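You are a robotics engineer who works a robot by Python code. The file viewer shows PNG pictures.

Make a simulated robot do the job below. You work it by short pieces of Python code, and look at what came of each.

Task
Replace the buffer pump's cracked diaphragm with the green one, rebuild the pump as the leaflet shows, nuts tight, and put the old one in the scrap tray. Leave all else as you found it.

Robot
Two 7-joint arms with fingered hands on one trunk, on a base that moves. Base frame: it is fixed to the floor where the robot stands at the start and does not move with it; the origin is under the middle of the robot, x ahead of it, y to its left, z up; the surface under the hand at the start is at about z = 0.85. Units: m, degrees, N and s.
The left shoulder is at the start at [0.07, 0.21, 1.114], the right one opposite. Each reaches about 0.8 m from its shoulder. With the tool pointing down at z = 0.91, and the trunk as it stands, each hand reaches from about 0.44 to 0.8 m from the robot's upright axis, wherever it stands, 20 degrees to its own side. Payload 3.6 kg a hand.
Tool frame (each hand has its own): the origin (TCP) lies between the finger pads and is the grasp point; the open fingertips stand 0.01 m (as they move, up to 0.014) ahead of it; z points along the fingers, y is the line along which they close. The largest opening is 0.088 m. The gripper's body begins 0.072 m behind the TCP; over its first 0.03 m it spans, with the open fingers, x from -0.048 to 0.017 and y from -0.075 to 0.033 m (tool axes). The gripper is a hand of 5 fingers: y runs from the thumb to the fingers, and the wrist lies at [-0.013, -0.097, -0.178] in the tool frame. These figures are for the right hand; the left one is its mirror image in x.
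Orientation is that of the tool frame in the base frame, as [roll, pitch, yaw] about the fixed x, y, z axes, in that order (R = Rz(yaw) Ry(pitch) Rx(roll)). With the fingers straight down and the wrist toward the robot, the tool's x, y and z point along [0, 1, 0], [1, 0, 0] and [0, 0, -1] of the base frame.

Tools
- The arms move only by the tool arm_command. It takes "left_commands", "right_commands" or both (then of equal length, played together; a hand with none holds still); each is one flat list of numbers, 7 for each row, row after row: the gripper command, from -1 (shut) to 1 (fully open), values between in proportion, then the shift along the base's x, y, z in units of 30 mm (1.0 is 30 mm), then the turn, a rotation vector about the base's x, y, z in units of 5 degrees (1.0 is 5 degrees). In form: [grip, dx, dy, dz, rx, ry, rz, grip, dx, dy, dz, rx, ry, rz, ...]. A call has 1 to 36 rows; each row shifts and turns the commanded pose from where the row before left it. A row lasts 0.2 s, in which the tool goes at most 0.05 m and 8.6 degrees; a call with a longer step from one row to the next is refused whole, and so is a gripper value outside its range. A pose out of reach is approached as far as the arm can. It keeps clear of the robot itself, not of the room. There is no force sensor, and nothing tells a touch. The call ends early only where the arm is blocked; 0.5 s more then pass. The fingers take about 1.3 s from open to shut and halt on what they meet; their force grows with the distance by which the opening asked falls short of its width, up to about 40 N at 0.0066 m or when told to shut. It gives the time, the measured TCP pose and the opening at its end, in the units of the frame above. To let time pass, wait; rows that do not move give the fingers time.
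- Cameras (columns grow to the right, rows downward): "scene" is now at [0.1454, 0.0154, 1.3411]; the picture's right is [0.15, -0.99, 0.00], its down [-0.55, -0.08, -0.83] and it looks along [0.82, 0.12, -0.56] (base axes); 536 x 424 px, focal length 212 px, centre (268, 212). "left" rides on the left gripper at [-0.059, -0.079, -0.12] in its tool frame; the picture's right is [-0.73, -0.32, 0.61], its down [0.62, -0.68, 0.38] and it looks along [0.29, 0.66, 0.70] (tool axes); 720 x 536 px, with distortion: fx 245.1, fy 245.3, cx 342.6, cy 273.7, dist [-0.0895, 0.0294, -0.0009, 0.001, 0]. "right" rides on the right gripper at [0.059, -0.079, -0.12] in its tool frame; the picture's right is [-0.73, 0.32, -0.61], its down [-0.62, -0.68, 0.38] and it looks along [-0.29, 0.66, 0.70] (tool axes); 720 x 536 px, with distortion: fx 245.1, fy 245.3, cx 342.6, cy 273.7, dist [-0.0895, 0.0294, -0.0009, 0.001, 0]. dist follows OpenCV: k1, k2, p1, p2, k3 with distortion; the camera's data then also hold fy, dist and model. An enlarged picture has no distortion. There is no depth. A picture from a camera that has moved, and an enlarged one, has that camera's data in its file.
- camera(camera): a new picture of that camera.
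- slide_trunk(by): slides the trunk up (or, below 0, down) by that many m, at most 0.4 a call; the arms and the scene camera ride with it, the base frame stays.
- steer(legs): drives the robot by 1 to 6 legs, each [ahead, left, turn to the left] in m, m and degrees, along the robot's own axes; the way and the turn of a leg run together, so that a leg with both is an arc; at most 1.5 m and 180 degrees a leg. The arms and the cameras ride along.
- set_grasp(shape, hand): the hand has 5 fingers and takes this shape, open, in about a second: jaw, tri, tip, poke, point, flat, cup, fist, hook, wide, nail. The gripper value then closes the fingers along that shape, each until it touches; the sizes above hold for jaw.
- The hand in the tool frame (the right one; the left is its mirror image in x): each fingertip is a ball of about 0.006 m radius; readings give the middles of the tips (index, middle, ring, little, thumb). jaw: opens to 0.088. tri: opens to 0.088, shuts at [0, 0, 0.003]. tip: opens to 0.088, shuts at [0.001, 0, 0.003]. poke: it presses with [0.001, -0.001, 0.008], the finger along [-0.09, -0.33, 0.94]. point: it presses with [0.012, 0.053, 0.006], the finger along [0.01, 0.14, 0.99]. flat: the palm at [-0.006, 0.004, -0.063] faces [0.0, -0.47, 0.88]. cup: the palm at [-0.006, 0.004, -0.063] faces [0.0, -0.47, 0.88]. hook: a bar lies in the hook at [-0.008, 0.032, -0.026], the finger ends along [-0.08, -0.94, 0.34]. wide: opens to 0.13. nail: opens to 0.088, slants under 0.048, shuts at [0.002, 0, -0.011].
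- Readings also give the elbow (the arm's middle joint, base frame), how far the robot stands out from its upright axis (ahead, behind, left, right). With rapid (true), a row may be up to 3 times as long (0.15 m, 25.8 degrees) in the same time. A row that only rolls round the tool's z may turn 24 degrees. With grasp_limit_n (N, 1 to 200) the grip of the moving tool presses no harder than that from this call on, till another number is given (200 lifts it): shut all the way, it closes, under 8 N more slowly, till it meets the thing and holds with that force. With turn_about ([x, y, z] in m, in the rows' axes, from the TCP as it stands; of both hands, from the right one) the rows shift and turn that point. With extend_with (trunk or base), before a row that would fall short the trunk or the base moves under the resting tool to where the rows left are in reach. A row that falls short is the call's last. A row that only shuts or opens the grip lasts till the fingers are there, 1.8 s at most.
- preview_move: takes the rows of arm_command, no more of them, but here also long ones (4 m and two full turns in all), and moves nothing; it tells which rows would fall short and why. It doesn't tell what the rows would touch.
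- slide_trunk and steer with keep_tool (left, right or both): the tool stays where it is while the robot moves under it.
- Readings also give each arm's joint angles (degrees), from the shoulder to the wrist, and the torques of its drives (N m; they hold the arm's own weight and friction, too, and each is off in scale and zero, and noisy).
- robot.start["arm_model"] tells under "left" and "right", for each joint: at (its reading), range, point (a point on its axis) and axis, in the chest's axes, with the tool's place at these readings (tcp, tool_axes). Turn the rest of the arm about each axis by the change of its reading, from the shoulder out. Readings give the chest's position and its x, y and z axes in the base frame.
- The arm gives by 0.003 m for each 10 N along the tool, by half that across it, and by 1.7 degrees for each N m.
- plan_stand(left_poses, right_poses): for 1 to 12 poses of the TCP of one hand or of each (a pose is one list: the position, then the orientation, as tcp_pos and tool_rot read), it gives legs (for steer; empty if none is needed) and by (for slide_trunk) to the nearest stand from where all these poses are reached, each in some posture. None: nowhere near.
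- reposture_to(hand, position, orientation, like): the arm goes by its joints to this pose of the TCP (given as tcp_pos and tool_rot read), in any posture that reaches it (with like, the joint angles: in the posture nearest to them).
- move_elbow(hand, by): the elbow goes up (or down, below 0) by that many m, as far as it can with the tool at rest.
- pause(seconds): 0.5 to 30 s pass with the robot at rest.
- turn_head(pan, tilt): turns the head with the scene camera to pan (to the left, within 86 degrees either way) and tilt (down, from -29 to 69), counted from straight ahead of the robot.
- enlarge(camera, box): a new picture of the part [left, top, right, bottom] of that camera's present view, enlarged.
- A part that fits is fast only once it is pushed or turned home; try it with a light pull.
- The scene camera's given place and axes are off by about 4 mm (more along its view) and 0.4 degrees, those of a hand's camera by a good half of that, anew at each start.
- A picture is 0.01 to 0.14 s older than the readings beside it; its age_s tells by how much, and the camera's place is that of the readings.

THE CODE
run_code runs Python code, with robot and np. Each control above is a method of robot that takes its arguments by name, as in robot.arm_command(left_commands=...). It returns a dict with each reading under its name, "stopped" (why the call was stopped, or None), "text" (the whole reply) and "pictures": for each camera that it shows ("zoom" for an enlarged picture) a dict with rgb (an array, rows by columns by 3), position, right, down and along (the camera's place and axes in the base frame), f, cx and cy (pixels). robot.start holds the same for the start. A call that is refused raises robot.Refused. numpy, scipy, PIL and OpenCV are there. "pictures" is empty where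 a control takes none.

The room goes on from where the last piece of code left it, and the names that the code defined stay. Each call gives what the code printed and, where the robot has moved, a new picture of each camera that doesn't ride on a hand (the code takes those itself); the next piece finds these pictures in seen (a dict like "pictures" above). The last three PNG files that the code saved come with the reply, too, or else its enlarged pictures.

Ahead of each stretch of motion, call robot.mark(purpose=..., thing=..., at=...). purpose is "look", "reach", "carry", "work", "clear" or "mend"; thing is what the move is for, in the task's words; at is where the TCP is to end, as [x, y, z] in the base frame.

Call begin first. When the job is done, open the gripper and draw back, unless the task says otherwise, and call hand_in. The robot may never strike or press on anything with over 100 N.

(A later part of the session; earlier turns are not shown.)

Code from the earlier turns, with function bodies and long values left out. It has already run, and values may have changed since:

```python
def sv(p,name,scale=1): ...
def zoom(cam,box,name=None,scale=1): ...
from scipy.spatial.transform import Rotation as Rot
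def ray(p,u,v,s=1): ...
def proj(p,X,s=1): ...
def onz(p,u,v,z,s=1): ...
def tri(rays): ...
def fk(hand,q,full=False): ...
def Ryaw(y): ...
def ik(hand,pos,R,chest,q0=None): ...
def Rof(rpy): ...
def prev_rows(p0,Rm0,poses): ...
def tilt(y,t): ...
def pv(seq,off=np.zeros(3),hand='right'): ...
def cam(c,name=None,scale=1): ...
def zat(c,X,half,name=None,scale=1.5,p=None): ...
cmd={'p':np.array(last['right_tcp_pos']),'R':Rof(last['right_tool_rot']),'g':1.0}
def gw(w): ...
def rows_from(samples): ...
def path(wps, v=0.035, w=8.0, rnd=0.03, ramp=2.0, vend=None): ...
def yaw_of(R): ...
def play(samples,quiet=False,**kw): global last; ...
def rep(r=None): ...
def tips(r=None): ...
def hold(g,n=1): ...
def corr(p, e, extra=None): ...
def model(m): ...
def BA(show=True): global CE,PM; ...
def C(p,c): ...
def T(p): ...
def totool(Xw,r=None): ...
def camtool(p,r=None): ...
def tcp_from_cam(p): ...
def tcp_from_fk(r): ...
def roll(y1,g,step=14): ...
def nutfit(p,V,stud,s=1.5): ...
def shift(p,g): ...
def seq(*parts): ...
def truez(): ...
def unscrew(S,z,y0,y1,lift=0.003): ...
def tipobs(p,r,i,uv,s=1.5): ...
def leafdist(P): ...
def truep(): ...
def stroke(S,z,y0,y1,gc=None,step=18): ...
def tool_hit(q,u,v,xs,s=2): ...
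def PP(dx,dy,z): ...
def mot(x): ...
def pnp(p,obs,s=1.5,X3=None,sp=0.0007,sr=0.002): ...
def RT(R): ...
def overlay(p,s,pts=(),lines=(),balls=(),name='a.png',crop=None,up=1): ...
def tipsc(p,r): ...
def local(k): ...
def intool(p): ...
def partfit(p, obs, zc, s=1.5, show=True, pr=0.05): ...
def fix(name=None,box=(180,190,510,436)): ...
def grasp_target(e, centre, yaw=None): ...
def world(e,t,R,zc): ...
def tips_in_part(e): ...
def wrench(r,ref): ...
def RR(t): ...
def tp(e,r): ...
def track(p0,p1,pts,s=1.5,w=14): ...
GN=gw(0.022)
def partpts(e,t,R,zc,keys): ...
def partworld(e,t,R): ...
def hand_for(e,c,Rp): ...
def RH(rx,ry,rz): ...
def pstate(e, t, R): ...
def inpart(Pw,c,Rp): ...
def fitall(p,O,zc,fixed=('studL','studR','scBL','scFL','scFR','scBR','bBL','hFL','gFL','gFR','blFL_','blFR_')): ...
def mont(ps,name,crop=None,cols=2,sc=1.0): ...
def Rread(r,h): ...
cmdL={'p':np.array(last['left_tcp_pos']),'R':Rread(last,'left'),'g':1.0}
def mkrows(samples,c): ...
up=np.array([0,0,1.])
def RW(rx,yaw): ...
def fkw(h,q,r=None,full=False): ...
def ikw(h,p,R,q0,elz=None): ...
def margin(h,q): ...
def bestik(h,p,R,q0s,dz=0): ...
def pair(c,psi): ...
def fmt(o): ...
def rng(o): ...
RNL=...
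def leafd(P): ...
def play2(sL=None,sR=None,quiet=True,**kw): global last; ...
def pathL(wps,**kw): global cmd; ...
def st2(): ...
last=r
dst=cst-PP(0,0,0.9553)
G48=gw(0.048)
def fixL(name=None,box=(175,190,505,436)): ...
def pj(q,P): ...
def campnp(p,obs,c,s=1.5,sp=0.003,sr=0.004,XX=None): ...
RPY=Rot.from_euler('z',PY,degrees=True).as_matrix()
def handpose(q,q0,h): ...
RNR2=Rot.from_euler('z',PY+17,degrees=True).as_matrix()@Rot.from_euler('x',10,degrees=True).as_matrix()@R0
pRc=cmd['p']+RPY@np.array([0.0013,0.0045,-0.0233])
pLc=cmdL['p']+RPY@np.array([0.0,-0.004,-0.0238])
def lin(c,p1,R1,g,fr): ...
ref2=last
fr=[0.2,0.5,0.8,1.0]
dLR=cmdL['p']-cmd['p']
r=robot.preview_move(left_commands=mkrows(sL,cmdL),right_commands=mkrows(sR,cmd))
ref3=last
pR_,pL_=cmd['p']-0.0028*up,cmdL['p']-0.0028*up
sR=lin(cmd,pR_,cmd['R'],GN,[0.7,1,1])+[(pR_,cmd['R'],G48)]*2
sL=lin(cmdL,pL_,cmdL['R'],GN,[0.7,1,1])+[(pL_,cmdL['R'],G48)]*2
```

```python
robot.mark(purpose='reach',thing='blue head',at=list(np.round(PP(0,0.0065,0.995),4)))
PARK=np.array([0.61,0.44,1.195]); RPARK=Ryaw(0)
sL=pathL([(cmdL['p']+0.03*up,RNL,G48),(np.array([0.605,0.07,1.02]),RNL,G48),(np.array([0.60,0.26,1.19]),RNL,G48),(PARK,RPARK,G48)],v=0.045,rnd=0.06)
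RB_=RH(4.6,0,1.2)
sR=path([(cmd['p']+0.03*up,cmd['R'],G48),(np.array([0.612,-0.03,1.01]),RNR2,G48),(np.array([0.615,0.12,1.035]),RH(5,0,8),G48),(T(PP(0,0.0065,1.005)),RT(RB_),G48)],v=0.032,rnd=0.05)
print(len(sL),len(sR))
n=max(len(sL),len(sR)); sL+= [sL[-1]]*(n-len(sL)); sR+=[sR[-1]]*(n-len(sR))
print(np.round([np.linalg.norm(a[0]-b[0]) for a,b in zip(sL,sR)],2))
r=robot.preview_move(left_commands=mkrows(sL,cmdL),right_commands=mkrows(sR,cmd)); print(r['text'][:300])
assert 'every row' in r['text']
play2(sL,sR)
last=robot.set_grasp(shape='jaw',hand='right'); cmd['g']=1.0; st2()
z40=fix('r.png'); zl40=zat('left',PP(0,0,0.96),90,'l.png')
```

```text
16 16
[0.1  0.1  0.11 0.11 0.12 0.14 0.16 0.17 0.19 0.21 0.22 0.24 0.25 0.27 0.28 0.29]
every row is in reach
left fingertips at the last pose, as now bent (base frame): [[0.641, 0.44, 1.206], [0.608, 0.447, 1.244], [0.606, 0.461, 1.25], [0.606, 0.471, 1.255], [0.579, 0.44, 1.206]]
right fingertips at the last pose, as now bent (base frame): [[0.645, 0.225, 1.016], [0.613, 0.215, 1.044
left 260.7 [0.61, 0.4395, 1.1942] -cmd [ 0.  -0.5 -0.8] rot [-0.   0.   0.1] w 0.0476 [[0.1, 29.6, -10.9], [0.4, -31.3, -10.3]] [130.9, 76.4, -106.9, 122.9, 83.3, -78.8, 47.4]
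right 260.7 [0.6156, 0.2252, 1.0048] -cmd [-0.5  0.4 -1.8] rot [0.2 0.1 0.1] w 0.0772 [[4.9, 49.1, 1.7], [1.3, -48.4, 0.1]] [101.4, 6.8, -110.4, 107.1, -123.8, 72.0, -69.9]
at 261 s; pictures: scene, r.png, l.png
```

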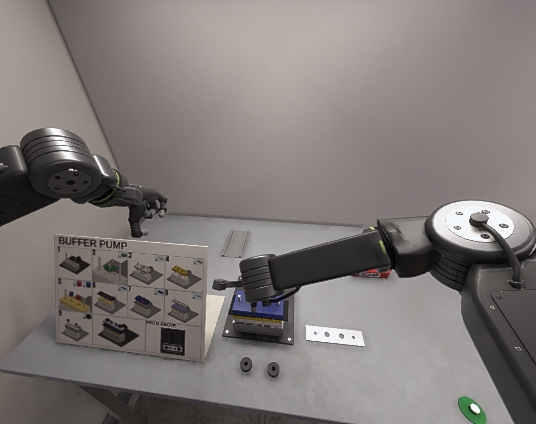

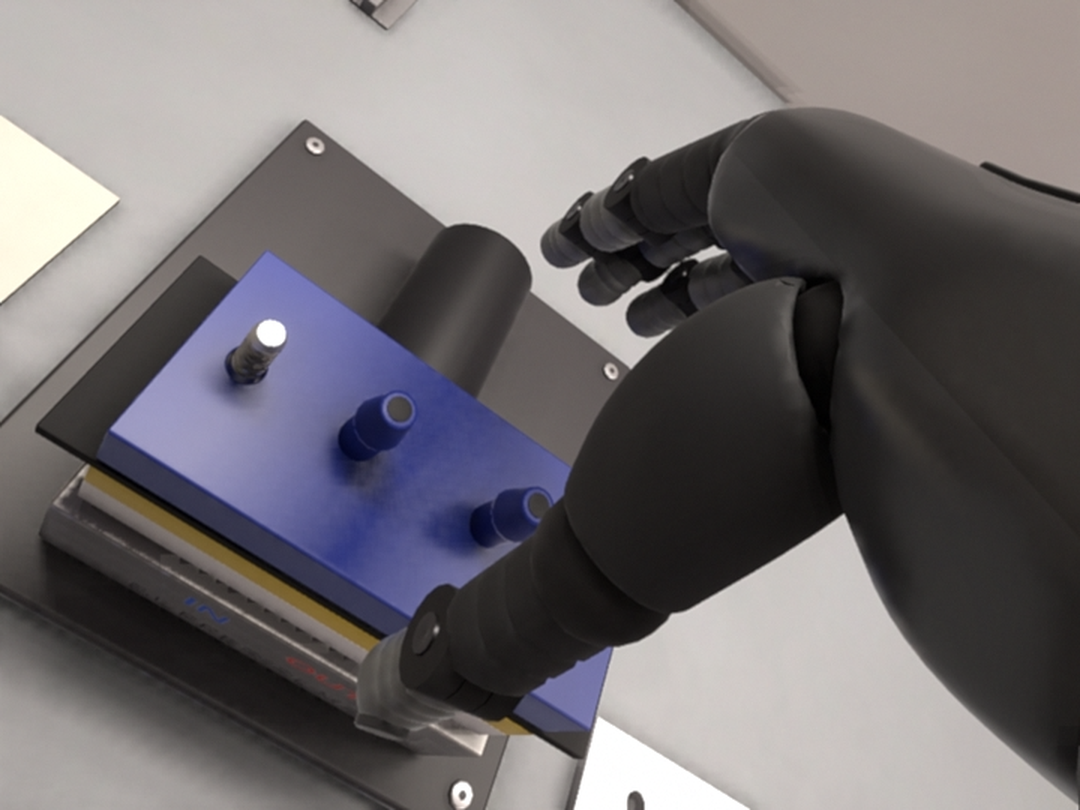

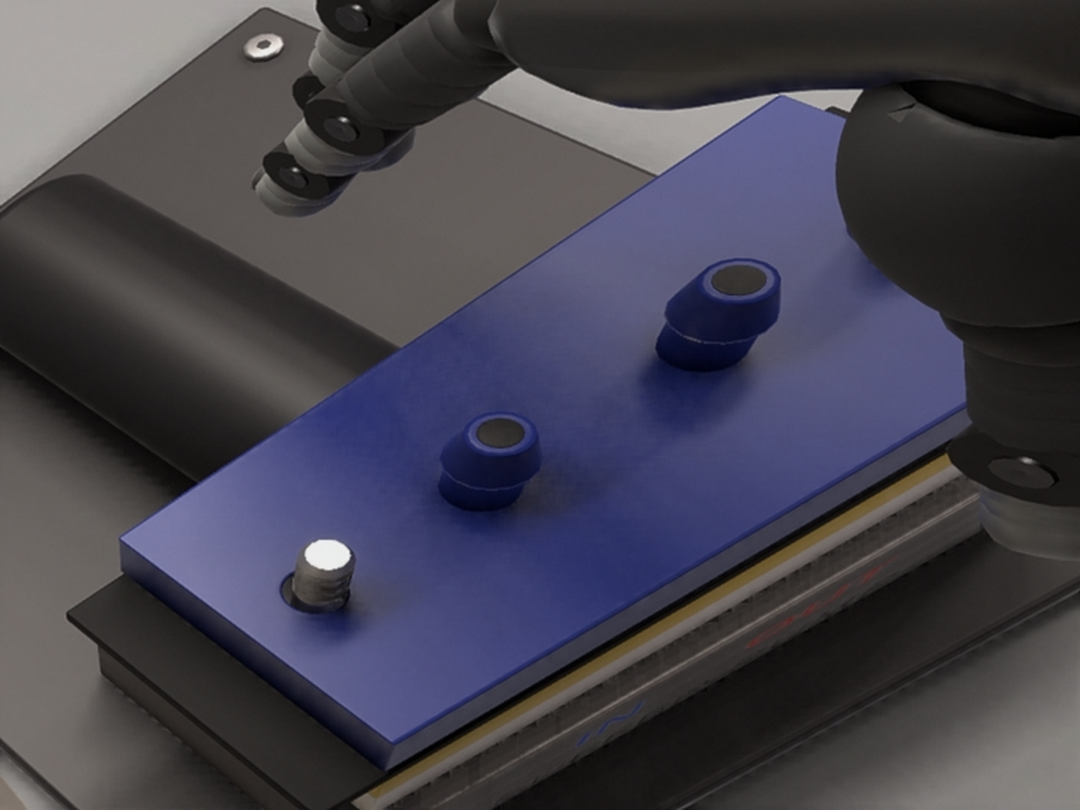

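```python
O40={'studL':(271,333),'scBL':(315,146),'scBR':(611,371),'scFR':(462,795),'blBL':(268,251),'blFL':(109,431),'blFR':(590,731),'barbL':(399,409),'barbR':(538,504)}
e40,t_,R_,cP,RPp=fitall(z40,O40,0.945)
bias=t_-cmd['p']; print('bias',bias)
RBm=np.degrees(Rot.from_matrix(R_@cmd['R'].T).as_rotvec()); print(RBm)
print(T(np.zeros(3)))
robot.mark(purpose='reach',thing='blue head',at=list(np.round(PP(0,0.0065,0.951),4)))
G40=gw(0.040); G68=gw(0.068)
pg=T(PP(0.0,0.0065,0.951))
play2(sR=path([(pg+0.02*up,cmd['R'],G68),(pg,cmd['R'],G68)],v=0.02))
st2(); refB=last
z41=fix('r.png')
```

```text
in hand mm [  1.9079  -9.3358 -59.8001] deg [-5.3708 -0.2757 -1.194 ] rms 1.0936439795114543
pnp rms px 0.3 corr [-0.2732  0.3148  0.1834  0.1973 -0.0716  0.0373] tcp [0.6154 0.2249 1.0056] -cmd [-0.728   0.1178 -1.0452] rot [0.1604 0.0746 0.0898]
part off mm [ 0.6464 -0.1056  0.1772] deg [-0.4601 -0.2852 -0.3351]
[[ 47.2   9.7  59. ]
 [ 45.1  -4.3  56.4]
 [ 41.4 -18.6  57.4]
 [ 39.5 -32.4  69.1]
 [-50.2   3.9  60.6]]
bias [-0.0007  0.0001 -0.001 ]
[0.1604 0.0746 0.0898]
[ 0.0007 -0.0001  0.001 ]
left 262.7 [0.6099, 0.4395, 1.1942] -cmd [-0.1 -0.5 -0.8] rot [-0.   0.   0.1] w 0.0476 [[0.1, 29.6, -10.9], [0.4, -31.3, -10.3]] [130.9, 76.4, -106.9, 122.9, 83.3, -78.8, 47.4]
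right 262.7 [0.6184, 0.2285, 0.9496] -cmd [ 1.   1.3 -2.4] rot [0.2 0.1 0.1] w 0.0719 [[5.0, 42.0, 4.5], [0.1, -41.5, 2.4]] [95.3, 4.5, -114.9, 103.6, -130.8, 69.6, -66.7]
at 263 s; pictures: scene, r.png
```

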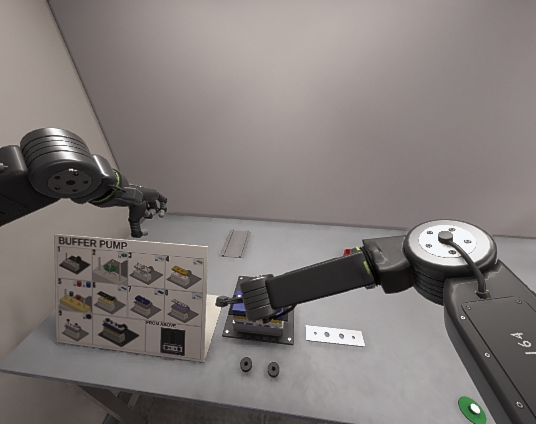

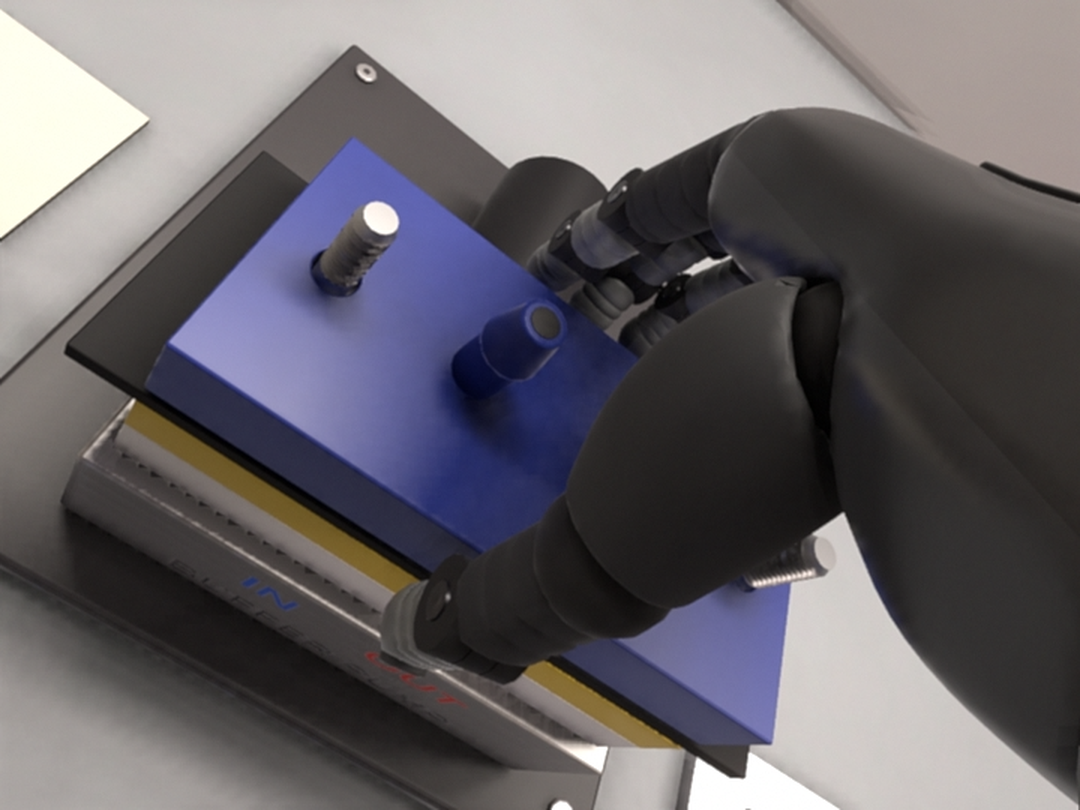

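```python
O41={'studL':(380,217),'studR':(822,555),'scBL':(366,72),'blBL':(354,137),'blFL':(167,344),'blFR':(772,743),'blbFL':(146,385),'barbL':(545,321)}
e41,t_,R_,cP,RPp=fitall(z41,O41,0.945)
print(inpart(t_,PP(0,0,0.945),RPY))
dx=-inpart(t_,PP(0,0,0.945),RPY)[0][0]/1000
pg2=cmd['p']+RPY@np.array([dx,0,0])
play2(sR=[(pg2,cmd['R'],G40)]*4,grasp_limit_n=15)
st2(); print(last['right_fingertips'],wrench(last,refB))
z42=fix('r.png')
O42=track(z41,z42,O41); print(O42)
e42,t_,R_,cP,RPp=fitall(z42,O42,0.945)
```

```text
in hand mm [ 0.6555 -7.1593 -4.3019] deg [-5.2626 -0.8551 -1.0443] rms 1.1164911716278019
pnp rms px 1.2 corr [-0.2958  0.3273  0.2986 -1.2251 -0.2338  1.2338] tcp [0.617  0.2275 0.9503] -cmd [-0.4075  0.2331 -1.79  ] rot [0.1575 0.1576 0.1545]
part off mm [ 1.0866 -0.1456  0.3562] deg [-0.3482 -0.7866 -0.1454]
[[ 41.1  12.9   0.3]
 [ 39.5  -1.3   0.5]
 [ 39.9 -15.2   2.2]
 [ 45.2 -29.1  16.2]
 [-42.2   6.3   3.2]]
[[0.3 6.6 5.3]]
left 264.4 [0.6099, 0.4394, 1.1942] -cmd [-0.1 -0.6 -0.8] rot [-0.   0.   0.1] w 0.0476 [[0.1, 29.6, -10.9], [0.4, -31.3, -10.3]] [130.9, 76.4, -106.9, 122.9, 83.3, -78.8, 47.4]
right 264.4 [0.6167, 0.2263, 0.9502] -cmd [-0.4 -0.9 -1.8] rot [0.2 0.2 0.4] w 0.0437 [[4.9, 30.1, 3.2], [0.0, -29.0, 1.7]] [95.4, 4.4, -114.9, 103.7, -130.8, 69.7, -66.7]
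[[0.0049, 0.0301, 0.0032], [-0.0097, 0.0302, 0.0036], [-0.0236, 0.0298, 0.0005], [-0.035, 0.03, -0.0095], [0.0, -0.029, 0.0017]] [-0.2189  0.8485 -0.2296 -0.0052  0.0719 -0.0021]
{'studL': (381.3, 218.0), 'studR': (819.7, 554.4), 'scBL': (366.3, 73.9), 'blBL': (353.7, 136.9), 'blFL': (165.6, 339.0), 'blFR': (767.3, 744.8), 'blbFL': (143.7, 382.1), 'barbL': (541.9, 319.8)}
in hand mm [ 0.5586 -6.8041 -4.9459] deg [-5.1801 -0.4069 -1.5874] rms 1.0506920148910317
pnp rms px 1.1 corr [ 0.5859  0.4118  0.6908 -1.1719 -1.3018  1.2038] tcp [0.6164 0.2277 0.9511] -cmd [-0.7052  0.4884 -0.9474] rot [0.0988 0.0134 0.2894]
part off mm [0.4198 0.5197 0.5961] deg [-0.3303 -0.4588 -0.5339]
[[ 29.2  12.3   2.6]
 [ 29.7  -2.2   0.9]
 [ 29.7 -16.3   2.7]
 [ 30.3 -28.5  11.7]
 [-29.7   5.7   4. ]]
at 264 s; pictures: scene, r.png
```

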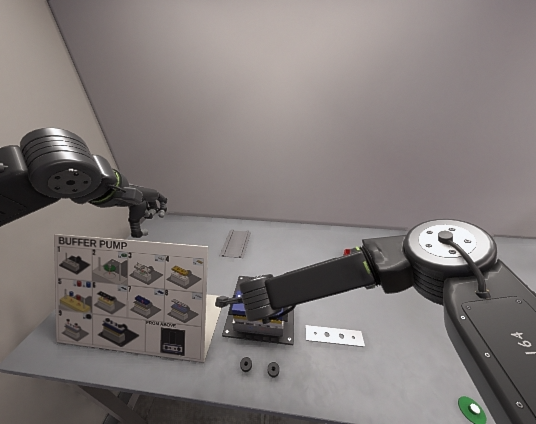

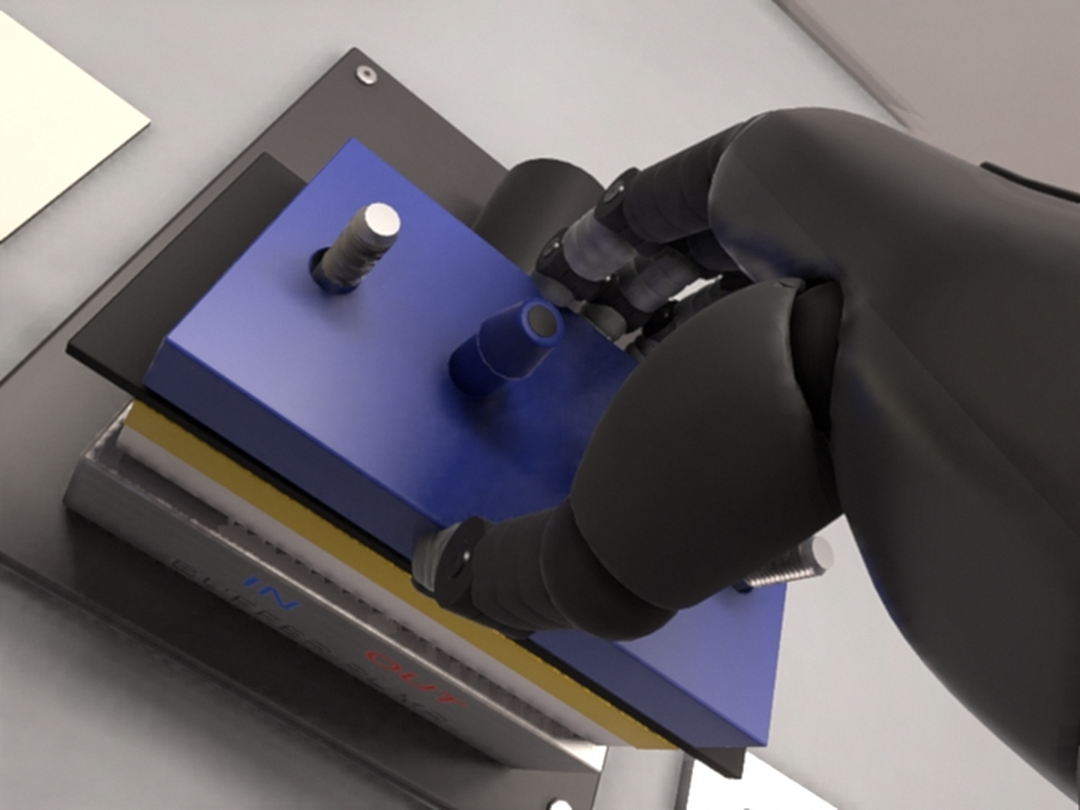

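```python
robot.mark(purpose='carry',thing='blue head',at=list(np.round(PP(0,0.0065,1.0),4)))
def dR(rx,ry,rz): return RPY@Rot.from_rotvec(np.radians([rx,ry,rz])).as_matrix()@RPY.T
p1=cmd['p']+RPY@np.array([-0.0005,-0.0003,0.006]); R1=dR(0,0,0.8)@cmd['R']
play2(sR=lin(cmd,p1,R1,G40,[(1,1,0.3),(1,1,1)]))
st2(); print(last['right_fingertips'],wrench(last,refB))
z43=fix('r.png')
O43=track(z42,z43,O42); print(O43)
e43,t_,R_,cP,RPp=fitall(z43,O43,0.945)
zl43=zat('left',PP(0,0.04,0.96),45,'l.png')
```

```text
left 265.2 [0.6101, 0.4395, 1.1941] -cmd [ 0.1 -0.5 -0.9] rot [-0.   0.   0.1] w 0.0476 [[0.1, 29.6, -10.9], [0.4, -31.3, -10.3]] [130.9, 76.4, -106.8, 122.9, 83.4, -78.8, 47.4]
right 265.2 [0.6154, 0.2275, 0.955] -cmd [-1.2  0.6 -3. ] rot [ 0.2  0.1 -0. ] w 0.0432 [[4.9, 30.1, 3.2], [1.4, -28.7, 1.7]] [96.0, 5.0, -114.6, 104.5, -130.4, 69.5, -67.3]
[[0.0049, 0.0301, 0.0032], [-0.0097, 0.0302, 0.0036], [-0.0236, 0.0298, 0.0005], [-0.0351, 0.0299, -0.0107], [0.0014, -0.0287, 0.0017]] [-1.5182 -1.0587  3.8233 -0.027   0.0901  0.0327]
{'studL': (366.8, 223.5), 'studR': (797.6, 558.8), 'scBL': (363.3, 79.2), 'blBL': (356.6, 133.8), 'blFL': (166.3, 331.1), 'blFR': (761.9, 747.4), 'blbFL': (155.1, 382.9), 'barbL': (542.6, 318.0)}
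in hand mm [ 1.3289 -7.1235 -5.3408] deg [-5.6789 -1.528  -2.3489] rms 3.1268179154802187
pnp rms px 1.4 corr [ 0.6215  0.5977 -0.3641 -0.9847 -0.2192  1.5174] tcp [0.6164 0.2265 0.9554] -cmd [-0.2113 -0.4465 -2.6731] rot [ 0.0177 -0.0318  0.0825]
part off mm [ 1.2412 -0.9899  4.4622] deg [-0.8923 -1.6002 -0.7485]
[[ 28.3  13.    2.6]
 [ 29.   -1.5   0.8]
 [ 29.2 -15.7   2.5]
 [ 30.1 -28.2  12.5]
 [-30.2   6.8   5.2]]
at 265 s; pictures: scene, r.png, l.png
```

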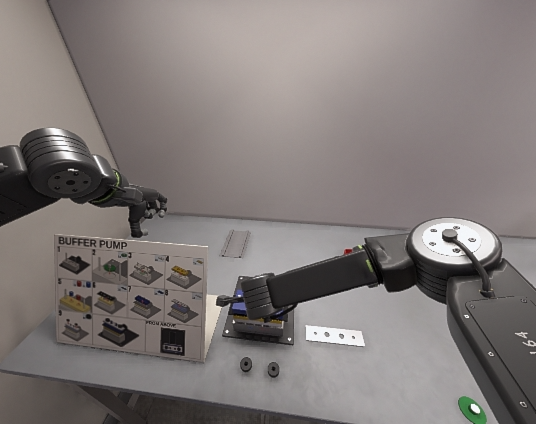

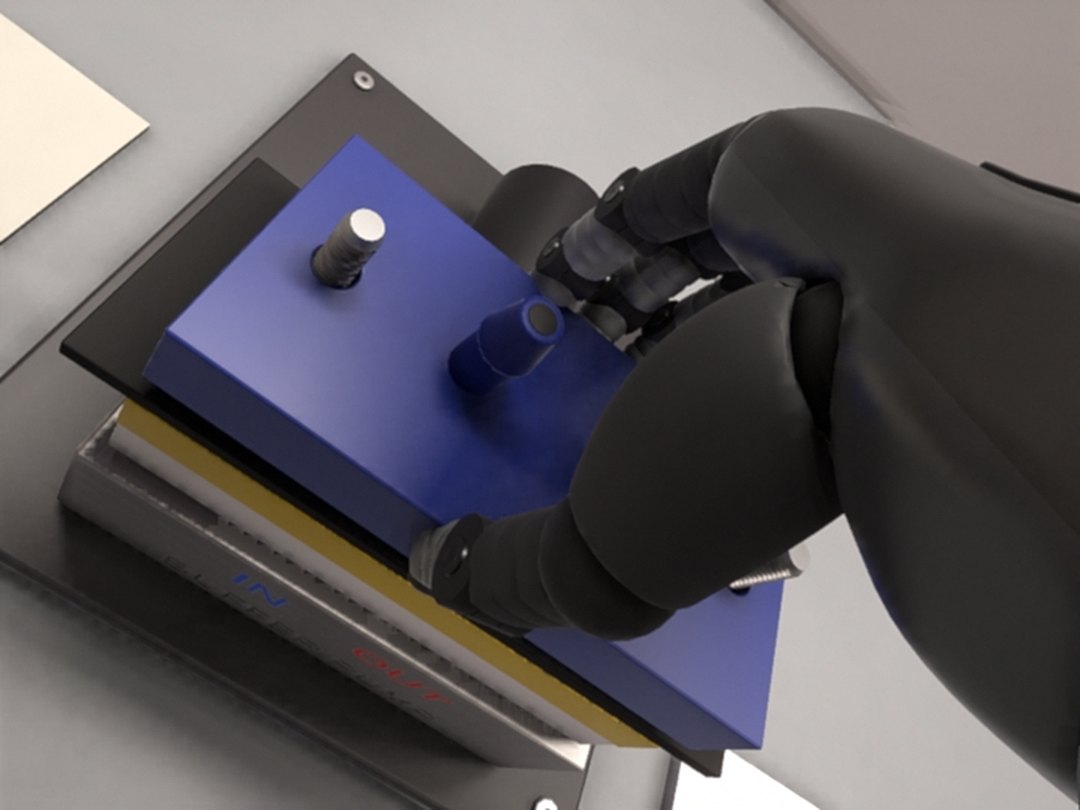

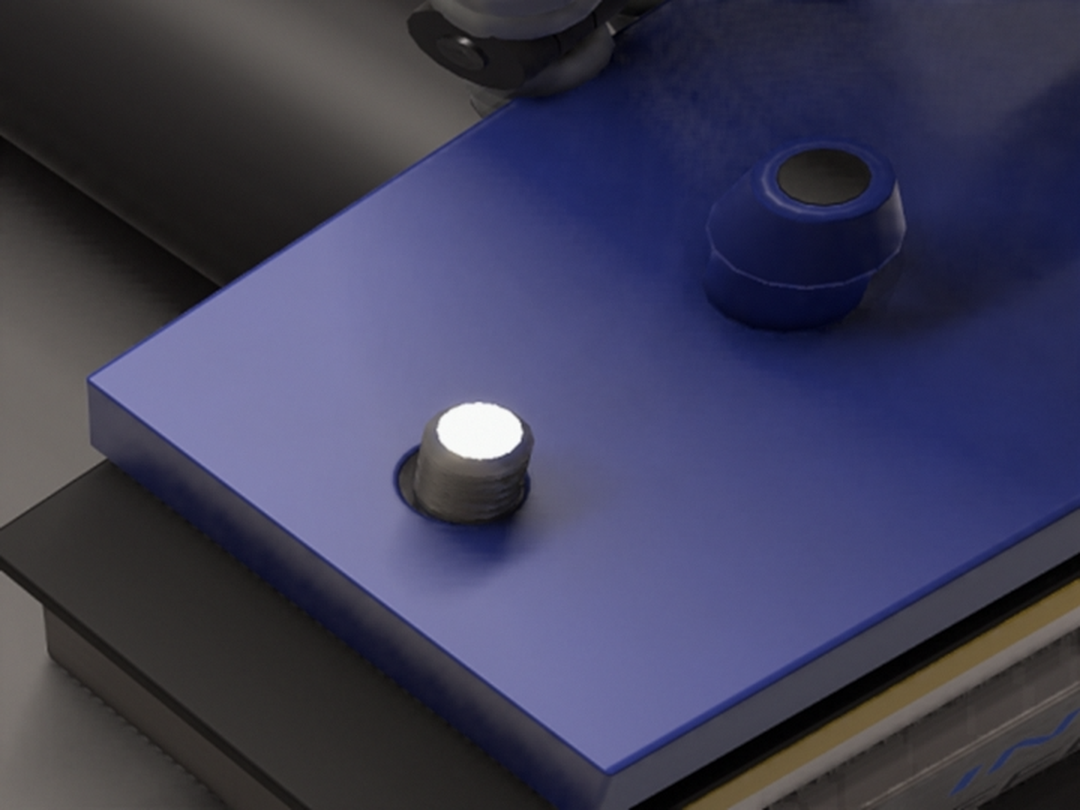

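```python
O43['blbFL']=(143,374)
e43,t_,R_,cP,RPp=fitall(z43,O43,0.945)
def holes(cP,RPp,hz):
    # hole centres (top, bottom) relative to the studs, mm in the pump's axes
    for s_,nm in((1,'L'),(-1,'R')):
        o=[inpart(cP+RPp@np.array([0,s_*0.0518,z_]),PP(0,s_*0.0518,0),RPY)[0] for z_ in(hz,-hz)]
        print(nm,'top',o[0][:2],'bottom',o[1][:2],'z bottom',o[1][2])
holes(cP,RPp,0.010)
for O_,z_ in((O41,z41),(O42,z42)):
    e_=partfit(z_,{k:v for k,v in O_.items() if k[:2]=='bl' or k[:4]=='barb'},0.945)
```

```text
in hand mm [ 0.5789 -6.3983 -5.0679] deg [-4.6505 -0.2837 -2.3108] rms 0.9639745678414843
pnp rms px 1.4 corr [ 0.6215  0.5977 -0.3641 -0.9847 -0.2192  1.5174] tcp [0.6164 0.2265 0.9554] -cmd [-0.2113 -0.4465 -2.6731] rot [ 0.0177 -0.0318  0.0825]
part off mm [ 0.4703 -0.3119  4.7923] deg [ 0.1181 -0.3444 -0.6575]
[[ 29.1  12.3   2.7]
 [ 29.7  -2.2   1.1]
 [ 29.9 -16.3   3.1]
 [ 30.6 -28.7  13.3]
 [-29.5   6.3   4.1]]
L top [ 1.  -0.3] bottom [ 1.1 -0.3] z bottom 939.9
R top [-0.2 -0.3] bottom [-0.1 -0.3] z bottom 939.7
in hand mm [ 0.6555 -7.1593 -4.3019] deg [-5.2626 -0.8551 -1.0443] rms 1.1164911716278019
in hand mm [ 0.5586 -6.8041 -4.9459] deg [-5.1801 -0.4069 -1.5874] rms 1.0506920148910317
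at 265 s; pictures: none, as the robot has not moved
```

```python
p1=cmd['p']+RPY@np.array([-0.0005,0.0002,0.016]); R1=dR(0,0,1.0)@cmd['R']
play2(sR=lin(cmd,p1,R1,G40,[(1,1,0.15),(1,1,0.6),(1,1,1)]))
st2(); print(last['right_fingertips'],wrench(last,refB))
z44=fix('r.png')
O44=track(z43,z44,O43); print(O44)
```

```text
left 266.3 [0.6101, 0.4395, 1.1941] -cmd [ 0.1 -0.5 -0.9] rot [-0.   0.   0.1] w 0.0476 [[0.1, 29.6, -10.9], [0.4, -31.3, -10.3]] [130.9, 76.4, -106.8, 122.9, 83.3, -78.8, 47.4]
right 266.3 [0.616, 0.2277, 0.9727] -cmd [-0.1  0.6 -1.3] rot [0.1 0.3 0.1] w 0.0434 [[4.9, 30.1, 3.2], [0.3, -29.1, 2.8]] [98.0, 5.7, -113.2, 105.5, -128.2, 69.5, -69.3]
[[0.0049, 0.0301, 0.0032], [-0.0097, 0.0302, 0.0036], [-0.0236, 0.0298, 0.0005], [-0.0351, 0.0299, -0.0107], [0.0003, -0.0291, 0.0028]] [ 0.1379  0.2081  2.2074 -0.0506  0.1592  0.0781]
{'studL': (339.5, 268.5), 'scBL': (357.9, 108.5), 'blBL': (355.8, 136.0), 'blFL': (166.0, 332.9), 'blFR': (762.5, 748.5), 'blbFL': (160.0, 386.9), 'barbL': (540.9, 318.9)}
at 266 s; pictures: scene, r.png
```

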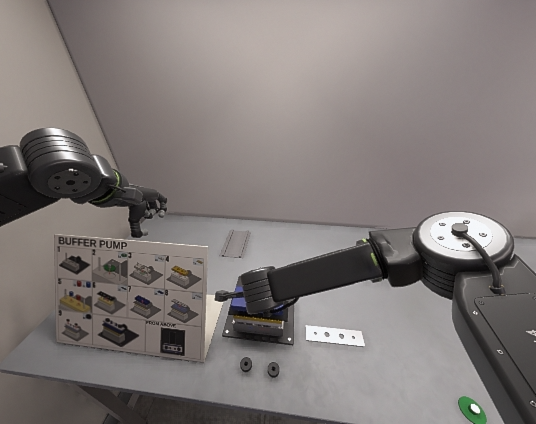

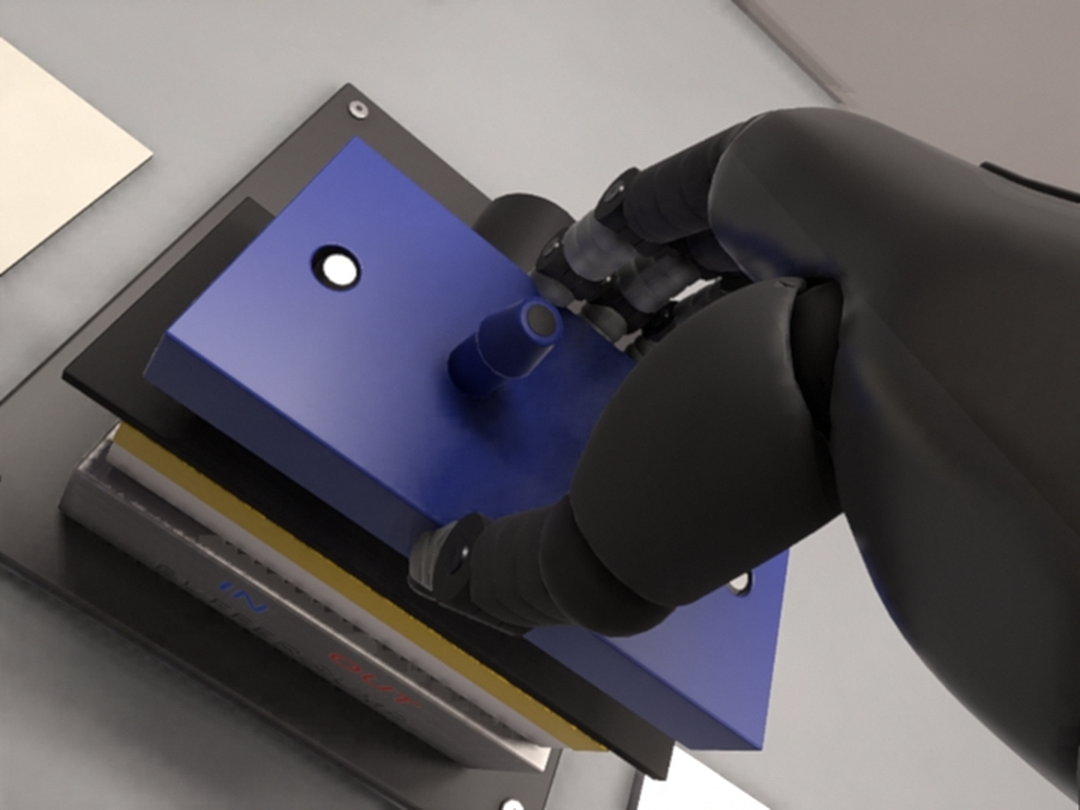

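```python
BL=np.array([0.515,0.025,pg2[2]-0.083])
robot.mark(purpose='carry',thing='blue head',at=list(np.round(BL,4)))
p0=cmd['p'].copy(); Rb=cmd['R'].copy()
S=path([(p0+0.024*up,Rb,G40)],v=0.012,vend=0.012)
sv_=dict(cmd); cmd['p']=S[-1][0]
S+=path([(p0+0.042*up,Rb,G40),(np.array([BL[0]+0.01,BL[1]+0.01,p0[2]+0.04]),Rb,G40),(BL+0.01*up,Rb,G40)],v=0.035,rnd=0.035)
cmd.update(sv_)
S+=[(BL+0.003*up,Rb,G40),(BL,Rb,G40)]
print(np.round([s[0] for s in S],3))
r=robot.preview_move(right_commands=mkrows(S,cmd)); print(r['text'][:200]); assert 'every row' in r['text']
play2(sR=S); st2(); print(wrench(last,refB))
z45=fix('r.png'); zl45=zat('left',PP(0,0,0.94),80,'l.png')
```

```text
[[0.616 0.227 0.976]
 [0.616 0.227 0.982]
 [0.616 0.227 0.99 ]
 [0.616 0.227 0.996]
 [0.616 0.227 0.998]
 [0.616 0.227 1.006]
 [0.61  0.213 1.016]
 [0.595 0.183 1.016]
 [0.581 0.153 1.015]
 [0.567 0.123 1.015]
 [0.552 0.093 1.015]
 [0.538 0.063 1.014]
 [0.527 0.041 1.004]
 [0.522 0.032 0.978]
 [0.52  0.03  0.945]
 [0.517 0.027 0.912]
 [0.516 0.026 0.887]
 [0.515 0.025 0.879]
 [0.515 0.025 0.872]
 [0.515 0.025 0.869]]
right hand would fall short: row 13 (row 13: joint 4 at its end (1 is at the shoulder); short by 0.01 m and 0.0 degrees; another posture of the arm reaches the last pose; with extend_with the robot lo
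Traceback (most recent call last):
  File "code114", line 10, in <module>
    r=robot.preview_move(right_commands=mkrows(S,cmd)); print(r['text'][:200]); assert 'every row' in r['text']
                                                                                       ^^^^^^^^^^^^^^^^^^^^^^^^
AssertionError
at 266 s; pictures: scene
```

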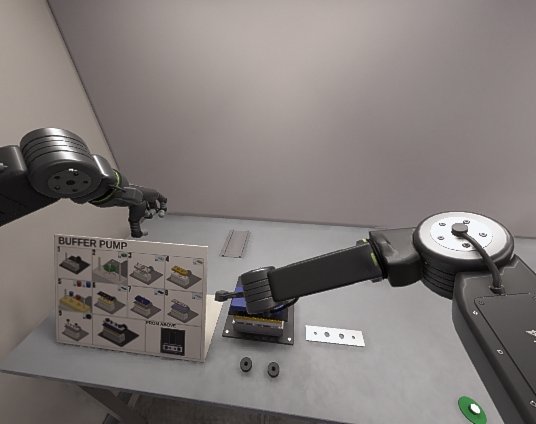

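```python
BL=np.array([0.53,0.025,pg2[2]-0.083])
robot.mark(purpose='carry',thing='blue head',at=list(np.round(BL,4)))
def chain(*segs,c=None):
    # segs: (waypoints, kwargs); each starts where the one before ended
    sv_=dict(cmd); S=[]
    if c is not None: cmd.update(c)
    try:
        for w,k in segs:
            s=path(w,**k); S+=s; cmd['p'],cmd['R'],cmd['g']=np.array(s[-1][0]),s[-1][1],s[-1][2]
    finally: cmd.update(sv_)
    return S
def go(S,**kw):
    for i in range(0,len(S),36):
        r=robot.preview_move(right_commands=mkrows(S[i:i+36],cmd))
        if 'every row' not in r['text']: print(r['text'][:400]); raise RuntimeError('preview')
        play2(sR=S[i:i+36],**kw)
S=[(p0+d*up,Rb,G40) for d in(0.004,0.012,0.021,0.030,0.038)]
sv_=dict(cmd); cmd['p']=S[-1][0]
S+=path([(np.array([0.555,0.035,p0[2]+0.04]),Rb,G40),(BL+0.03*up,Rb,G40),(BL+0.01*up,Rb,G40)],v=0.035,rnd=0.035)
cmd.update(sv_)
S+=[(BL+0.003*up,Rb,G40),(BL,Rb,G40)]
go(S); st2(); print(wrench(last,refB))
z45=fix('r.png'); zl45=zat('left',PP(0,0,0.94),80,'l.png')
```

```text
right hand would fall short: row 19 (row 19: joint 5 at its end (1 is at the shoulder); short by 0.005 m and 1.0 degrees; another posture of the arm reaches the last pose; with extend_with the robot looks for a place from which the rows are in reach)
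right fingertips at the last pose, as now bent (base frame): [[0.559, 0.033, 0.864], [0.56, 0.018, 0.863], [0.561, 0.005, 0.865], [0.561, -0.008, 0.8
Traceback (most recent call last):
  File "code115", line 22, in <module>
    go(S); st2(); print(wrench(last,refB))
    ~~^^^
  File "code115", line 15, in go
    if 'every row' not in r['text']: print(r['text'][:400]); raise RuntimeError('preview')
                                                             ^^^^^^^^^^^^^^^^^^^^^^^^^^^^^
RuntimeError: preview
at 266 s; pictures: scene
```

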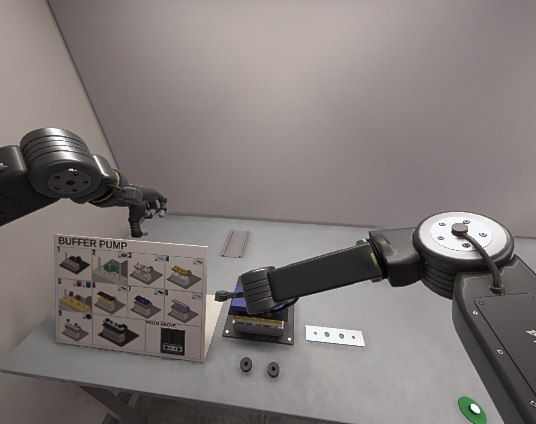

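```python
def carryS(p0,R0_,dest,R1,g,lift=(0.004,0.012,0.021,0.030,0.038),via=None,v=0.035):
    S=[(p0+d*up,R0_,g) for d in lift]
    top=S[-1][0][2]+0.002
    via=np.array([via[0],via[1],top]) if via is not None else np.array([dest[0],dest[1],top])
    S+=chain(([(via,R1,g),(dest+0.03*up,R1,g),(dest+0.01*up,R1,g)],dict(v=v,rnd=0.035)),c={'p':S[-1][0],'R':R0_,'g':g})
    return S+[(dest+0.003*up,R1,g),(dest,R1,g)]
for d,yw,via in [((0.53,0.025),8,(0.555,0.035)),((0.53,0.025),14,(0.555,0.035)),((0.70,0.025),0,None),((0.70,0.01),-8,None),((0.61,-0.16),0,None),((0.61,-0.16),-15,None),((0.78,0.01),-8,None)]:
    S=carryS(p0,Rb,np.array([d[0],d[1],BL[2]-0.004]),dR(0,0,yw)@Rb,G40,via=via)
    r=robot.preview_move(right_commands=mkrows(S,cmd)); print(d,yw,len(S),r['text'][:130].split('\n')[0])
```

```text
(0.53, 0.025) 8 19 right hand would fall short: row 18 (row 18: joint 5 at its end (1 is at the shoulder); short by 0.008 m and 0.0 degrees; another 
(0.53, 0.025) 14 19 every row is in reach
(0.7, 0.025) 0 20 every row is in reach
(0.7, 0.01) -8 20 every row is in reach
(0.61, -0.16) 0 25 every row is in reach
(0.61, -0.16) -15 25 every row is in reach
(0.78, 0.01) -8 21 every row is in reach
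at 266 s; pictures: scene
```

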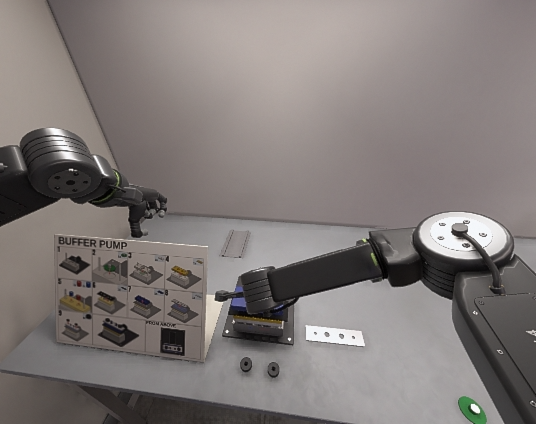

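```python
S=carryS(p0,Rb,BL,dR(0,0,15)@Rb,G40,via=(0.555,0.035))
go(S); st2(); print(wrench(last,refB))
z45=fix('r.png'); zl45=zat('left',PP(0,0,0.94),80,'l.png')
```

```text
left 270.6 [0.6096, 0.4389, 1.1945] -cmd [-0.4 -1.1 -0.5] rot [-0.   0.   0.1] w 0.0476 [[0.1, 29.6, -10.9], [0.4, -31.3, -10.3]] [132.0, 76.3, -108.1, 122.7, 83.5, -78.4, 47.2]
right 270.6 [0.5298, 0.0241, 0.8698] -cmd [-0.2 -0.9  0.8] rot [-0.1  0.   0.1] w 0.0442 [[4.9, 30.1, 3.2], [-0.3, -30.4, 2.6]] [62.8, 54.6, -103.9, 131.7, -163.9, 59.4, -98.9]
[-8.073  -2.5659  2.5462  0.1106 -0.3611 -0.0201]
at 271 s; pictures: scene, r.png, l.png
```

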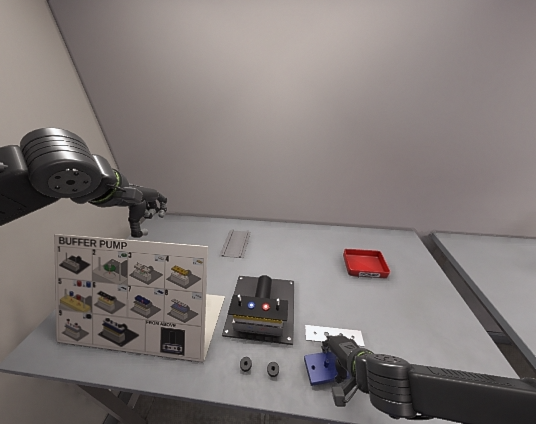

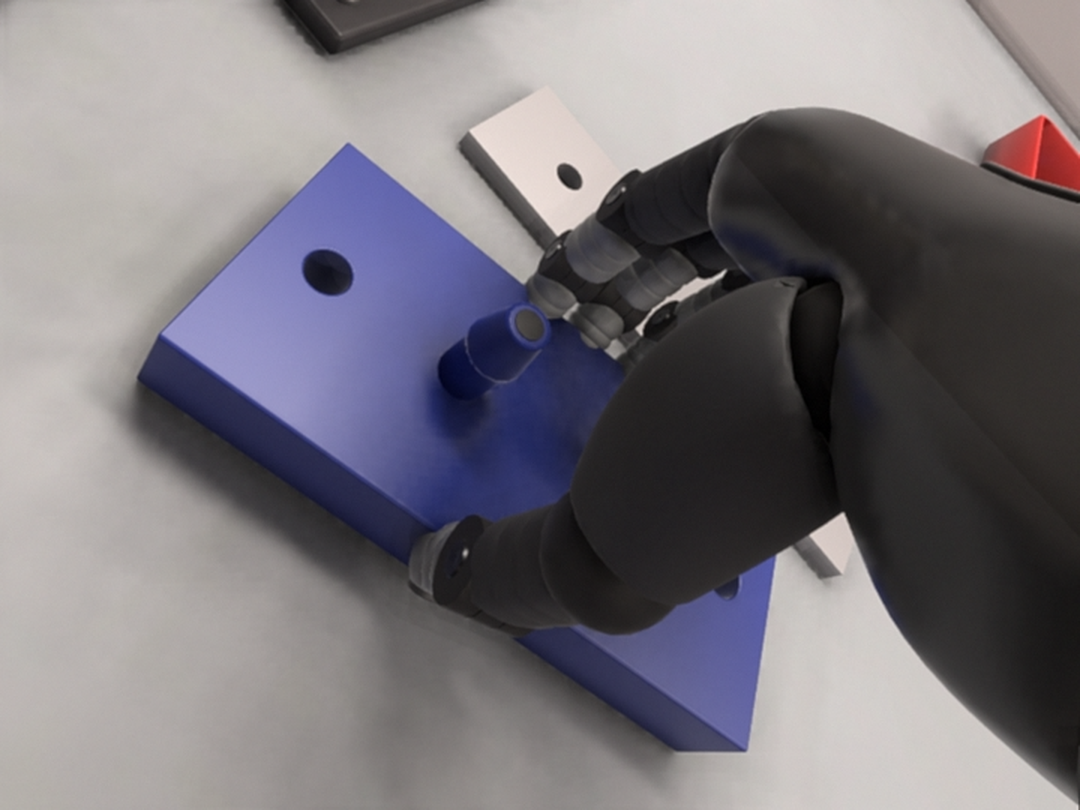

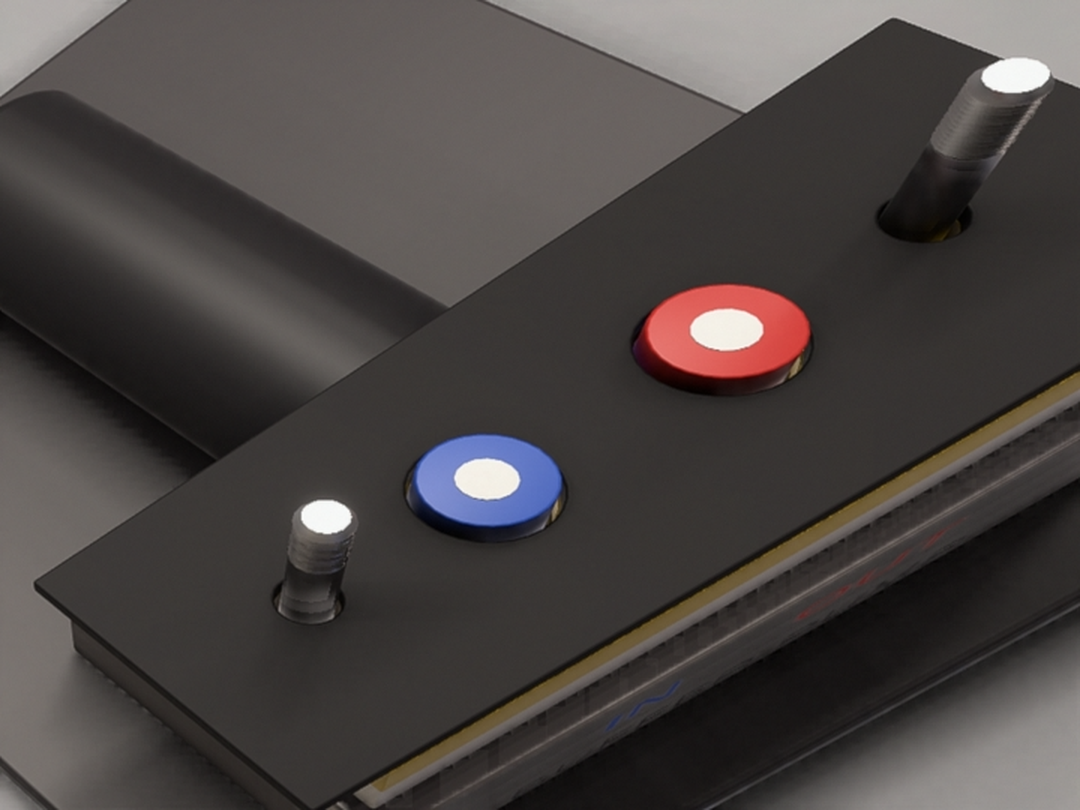

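```python
O44['blbFL']=(143,376)
BLUE={'p':cmd['p'].copy(),'R':cmd['R'].copy()}
e45=partfit(z45,{'blBL':(349,142),'blFL':(161,334),'blFR':(747,751),'blbFL':(137,378),'barbL':(529,324)},0.945)
e44=partfit(z44,{k:v for k,v in O44.items() if k[:2]=='bl' or k[:4]=='barb'},0.945)
robot.mark(purpose='reach',thing='yellow plate',at=list(np.round(PP(0,0.0065,0.9275),4)))
RY=RT(RH(4.6,0,2.5))
py=np.array([p0[0],p0[1],T(PP(0,0,0.9275))[2]+0.0005])
S=[(cmd['p'],cmd['R'],G68)]*2
S+=chain(([(cmd['p']+0.035*up,cmd['R'],G68),(np.array([0.56,0.04,0.985]),dR(0,0,8)@RY,G68),(np.array([py[0],py[1],1.012]),RY,G68),(py+0.03*up,RY,G68),(py,RY,G68)],dict(v=0.035,rnd=0.03)),c={'p':cmd['p'],'R':cmd['R'],'g':G68})
print(np.round([s[0] for s in S],3))
go(S); st2(); refY=last
z46=fix('r.png'); zl46=zat('left',PP(0,0,0.94),80,'l.png')
```

```text
in hand mm [ 0.1779 -6.2345 -8.4559] deg [-4.7703  0.311  -2.9041] rms 0.9583974778673167
in hand mm [ 0.474  -6.5634 -5.3348] deg [-4.9674 -0.2081 -2.3771] rms 1.0092645503953408
[[0.53  0.025 0.869]
 [0.53  0.025 0.869]
 [0.53  0.025 0.877]
 [0.531 0.026 0.902]
 [0.541 0.03  0.934]
 [0.552 0.037 0.964]
 [0.563 0.053 0.984]
 [0.573 0.083 0.991]
 [0.582 0.115 0.996]
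 [0.592 0.147 1.   ]
 [0.602 0.178 1.005]
 [0.611 0.21  1.009]
 [0.616 0.226 0.995]
 [0.616 0.227 0.963]
 [0.616 0.227 0.937]
 [0.616 0.227 0.929]]
left 275.1 [0.6099, 0.4395, 1.1942] -cmd [-0.1 -0.5 -0.8] rot [-0.   0.   0.1] w 0.0476 [[0.1, 29.6, -10.9], [0.4, -31.3, -10.3]] [133.1, 76.3, -109.6, 123.1, 83.3, -78.0, 47.6]
right 275.1 [0.6155, 0.2279, 0.9271] -cmd [-0.6  0.8 -1.9] rot [0.2 0.1 0.1] w 0.0701 [[5.1, 40.1, 2.7], [-0.5, -39.9, 3.2]] [92.4, 4.2, -116.9, 102.5, -134.6, 68.1, -65.9]
at 275 s; pictures: scene, r.png, l.png
```

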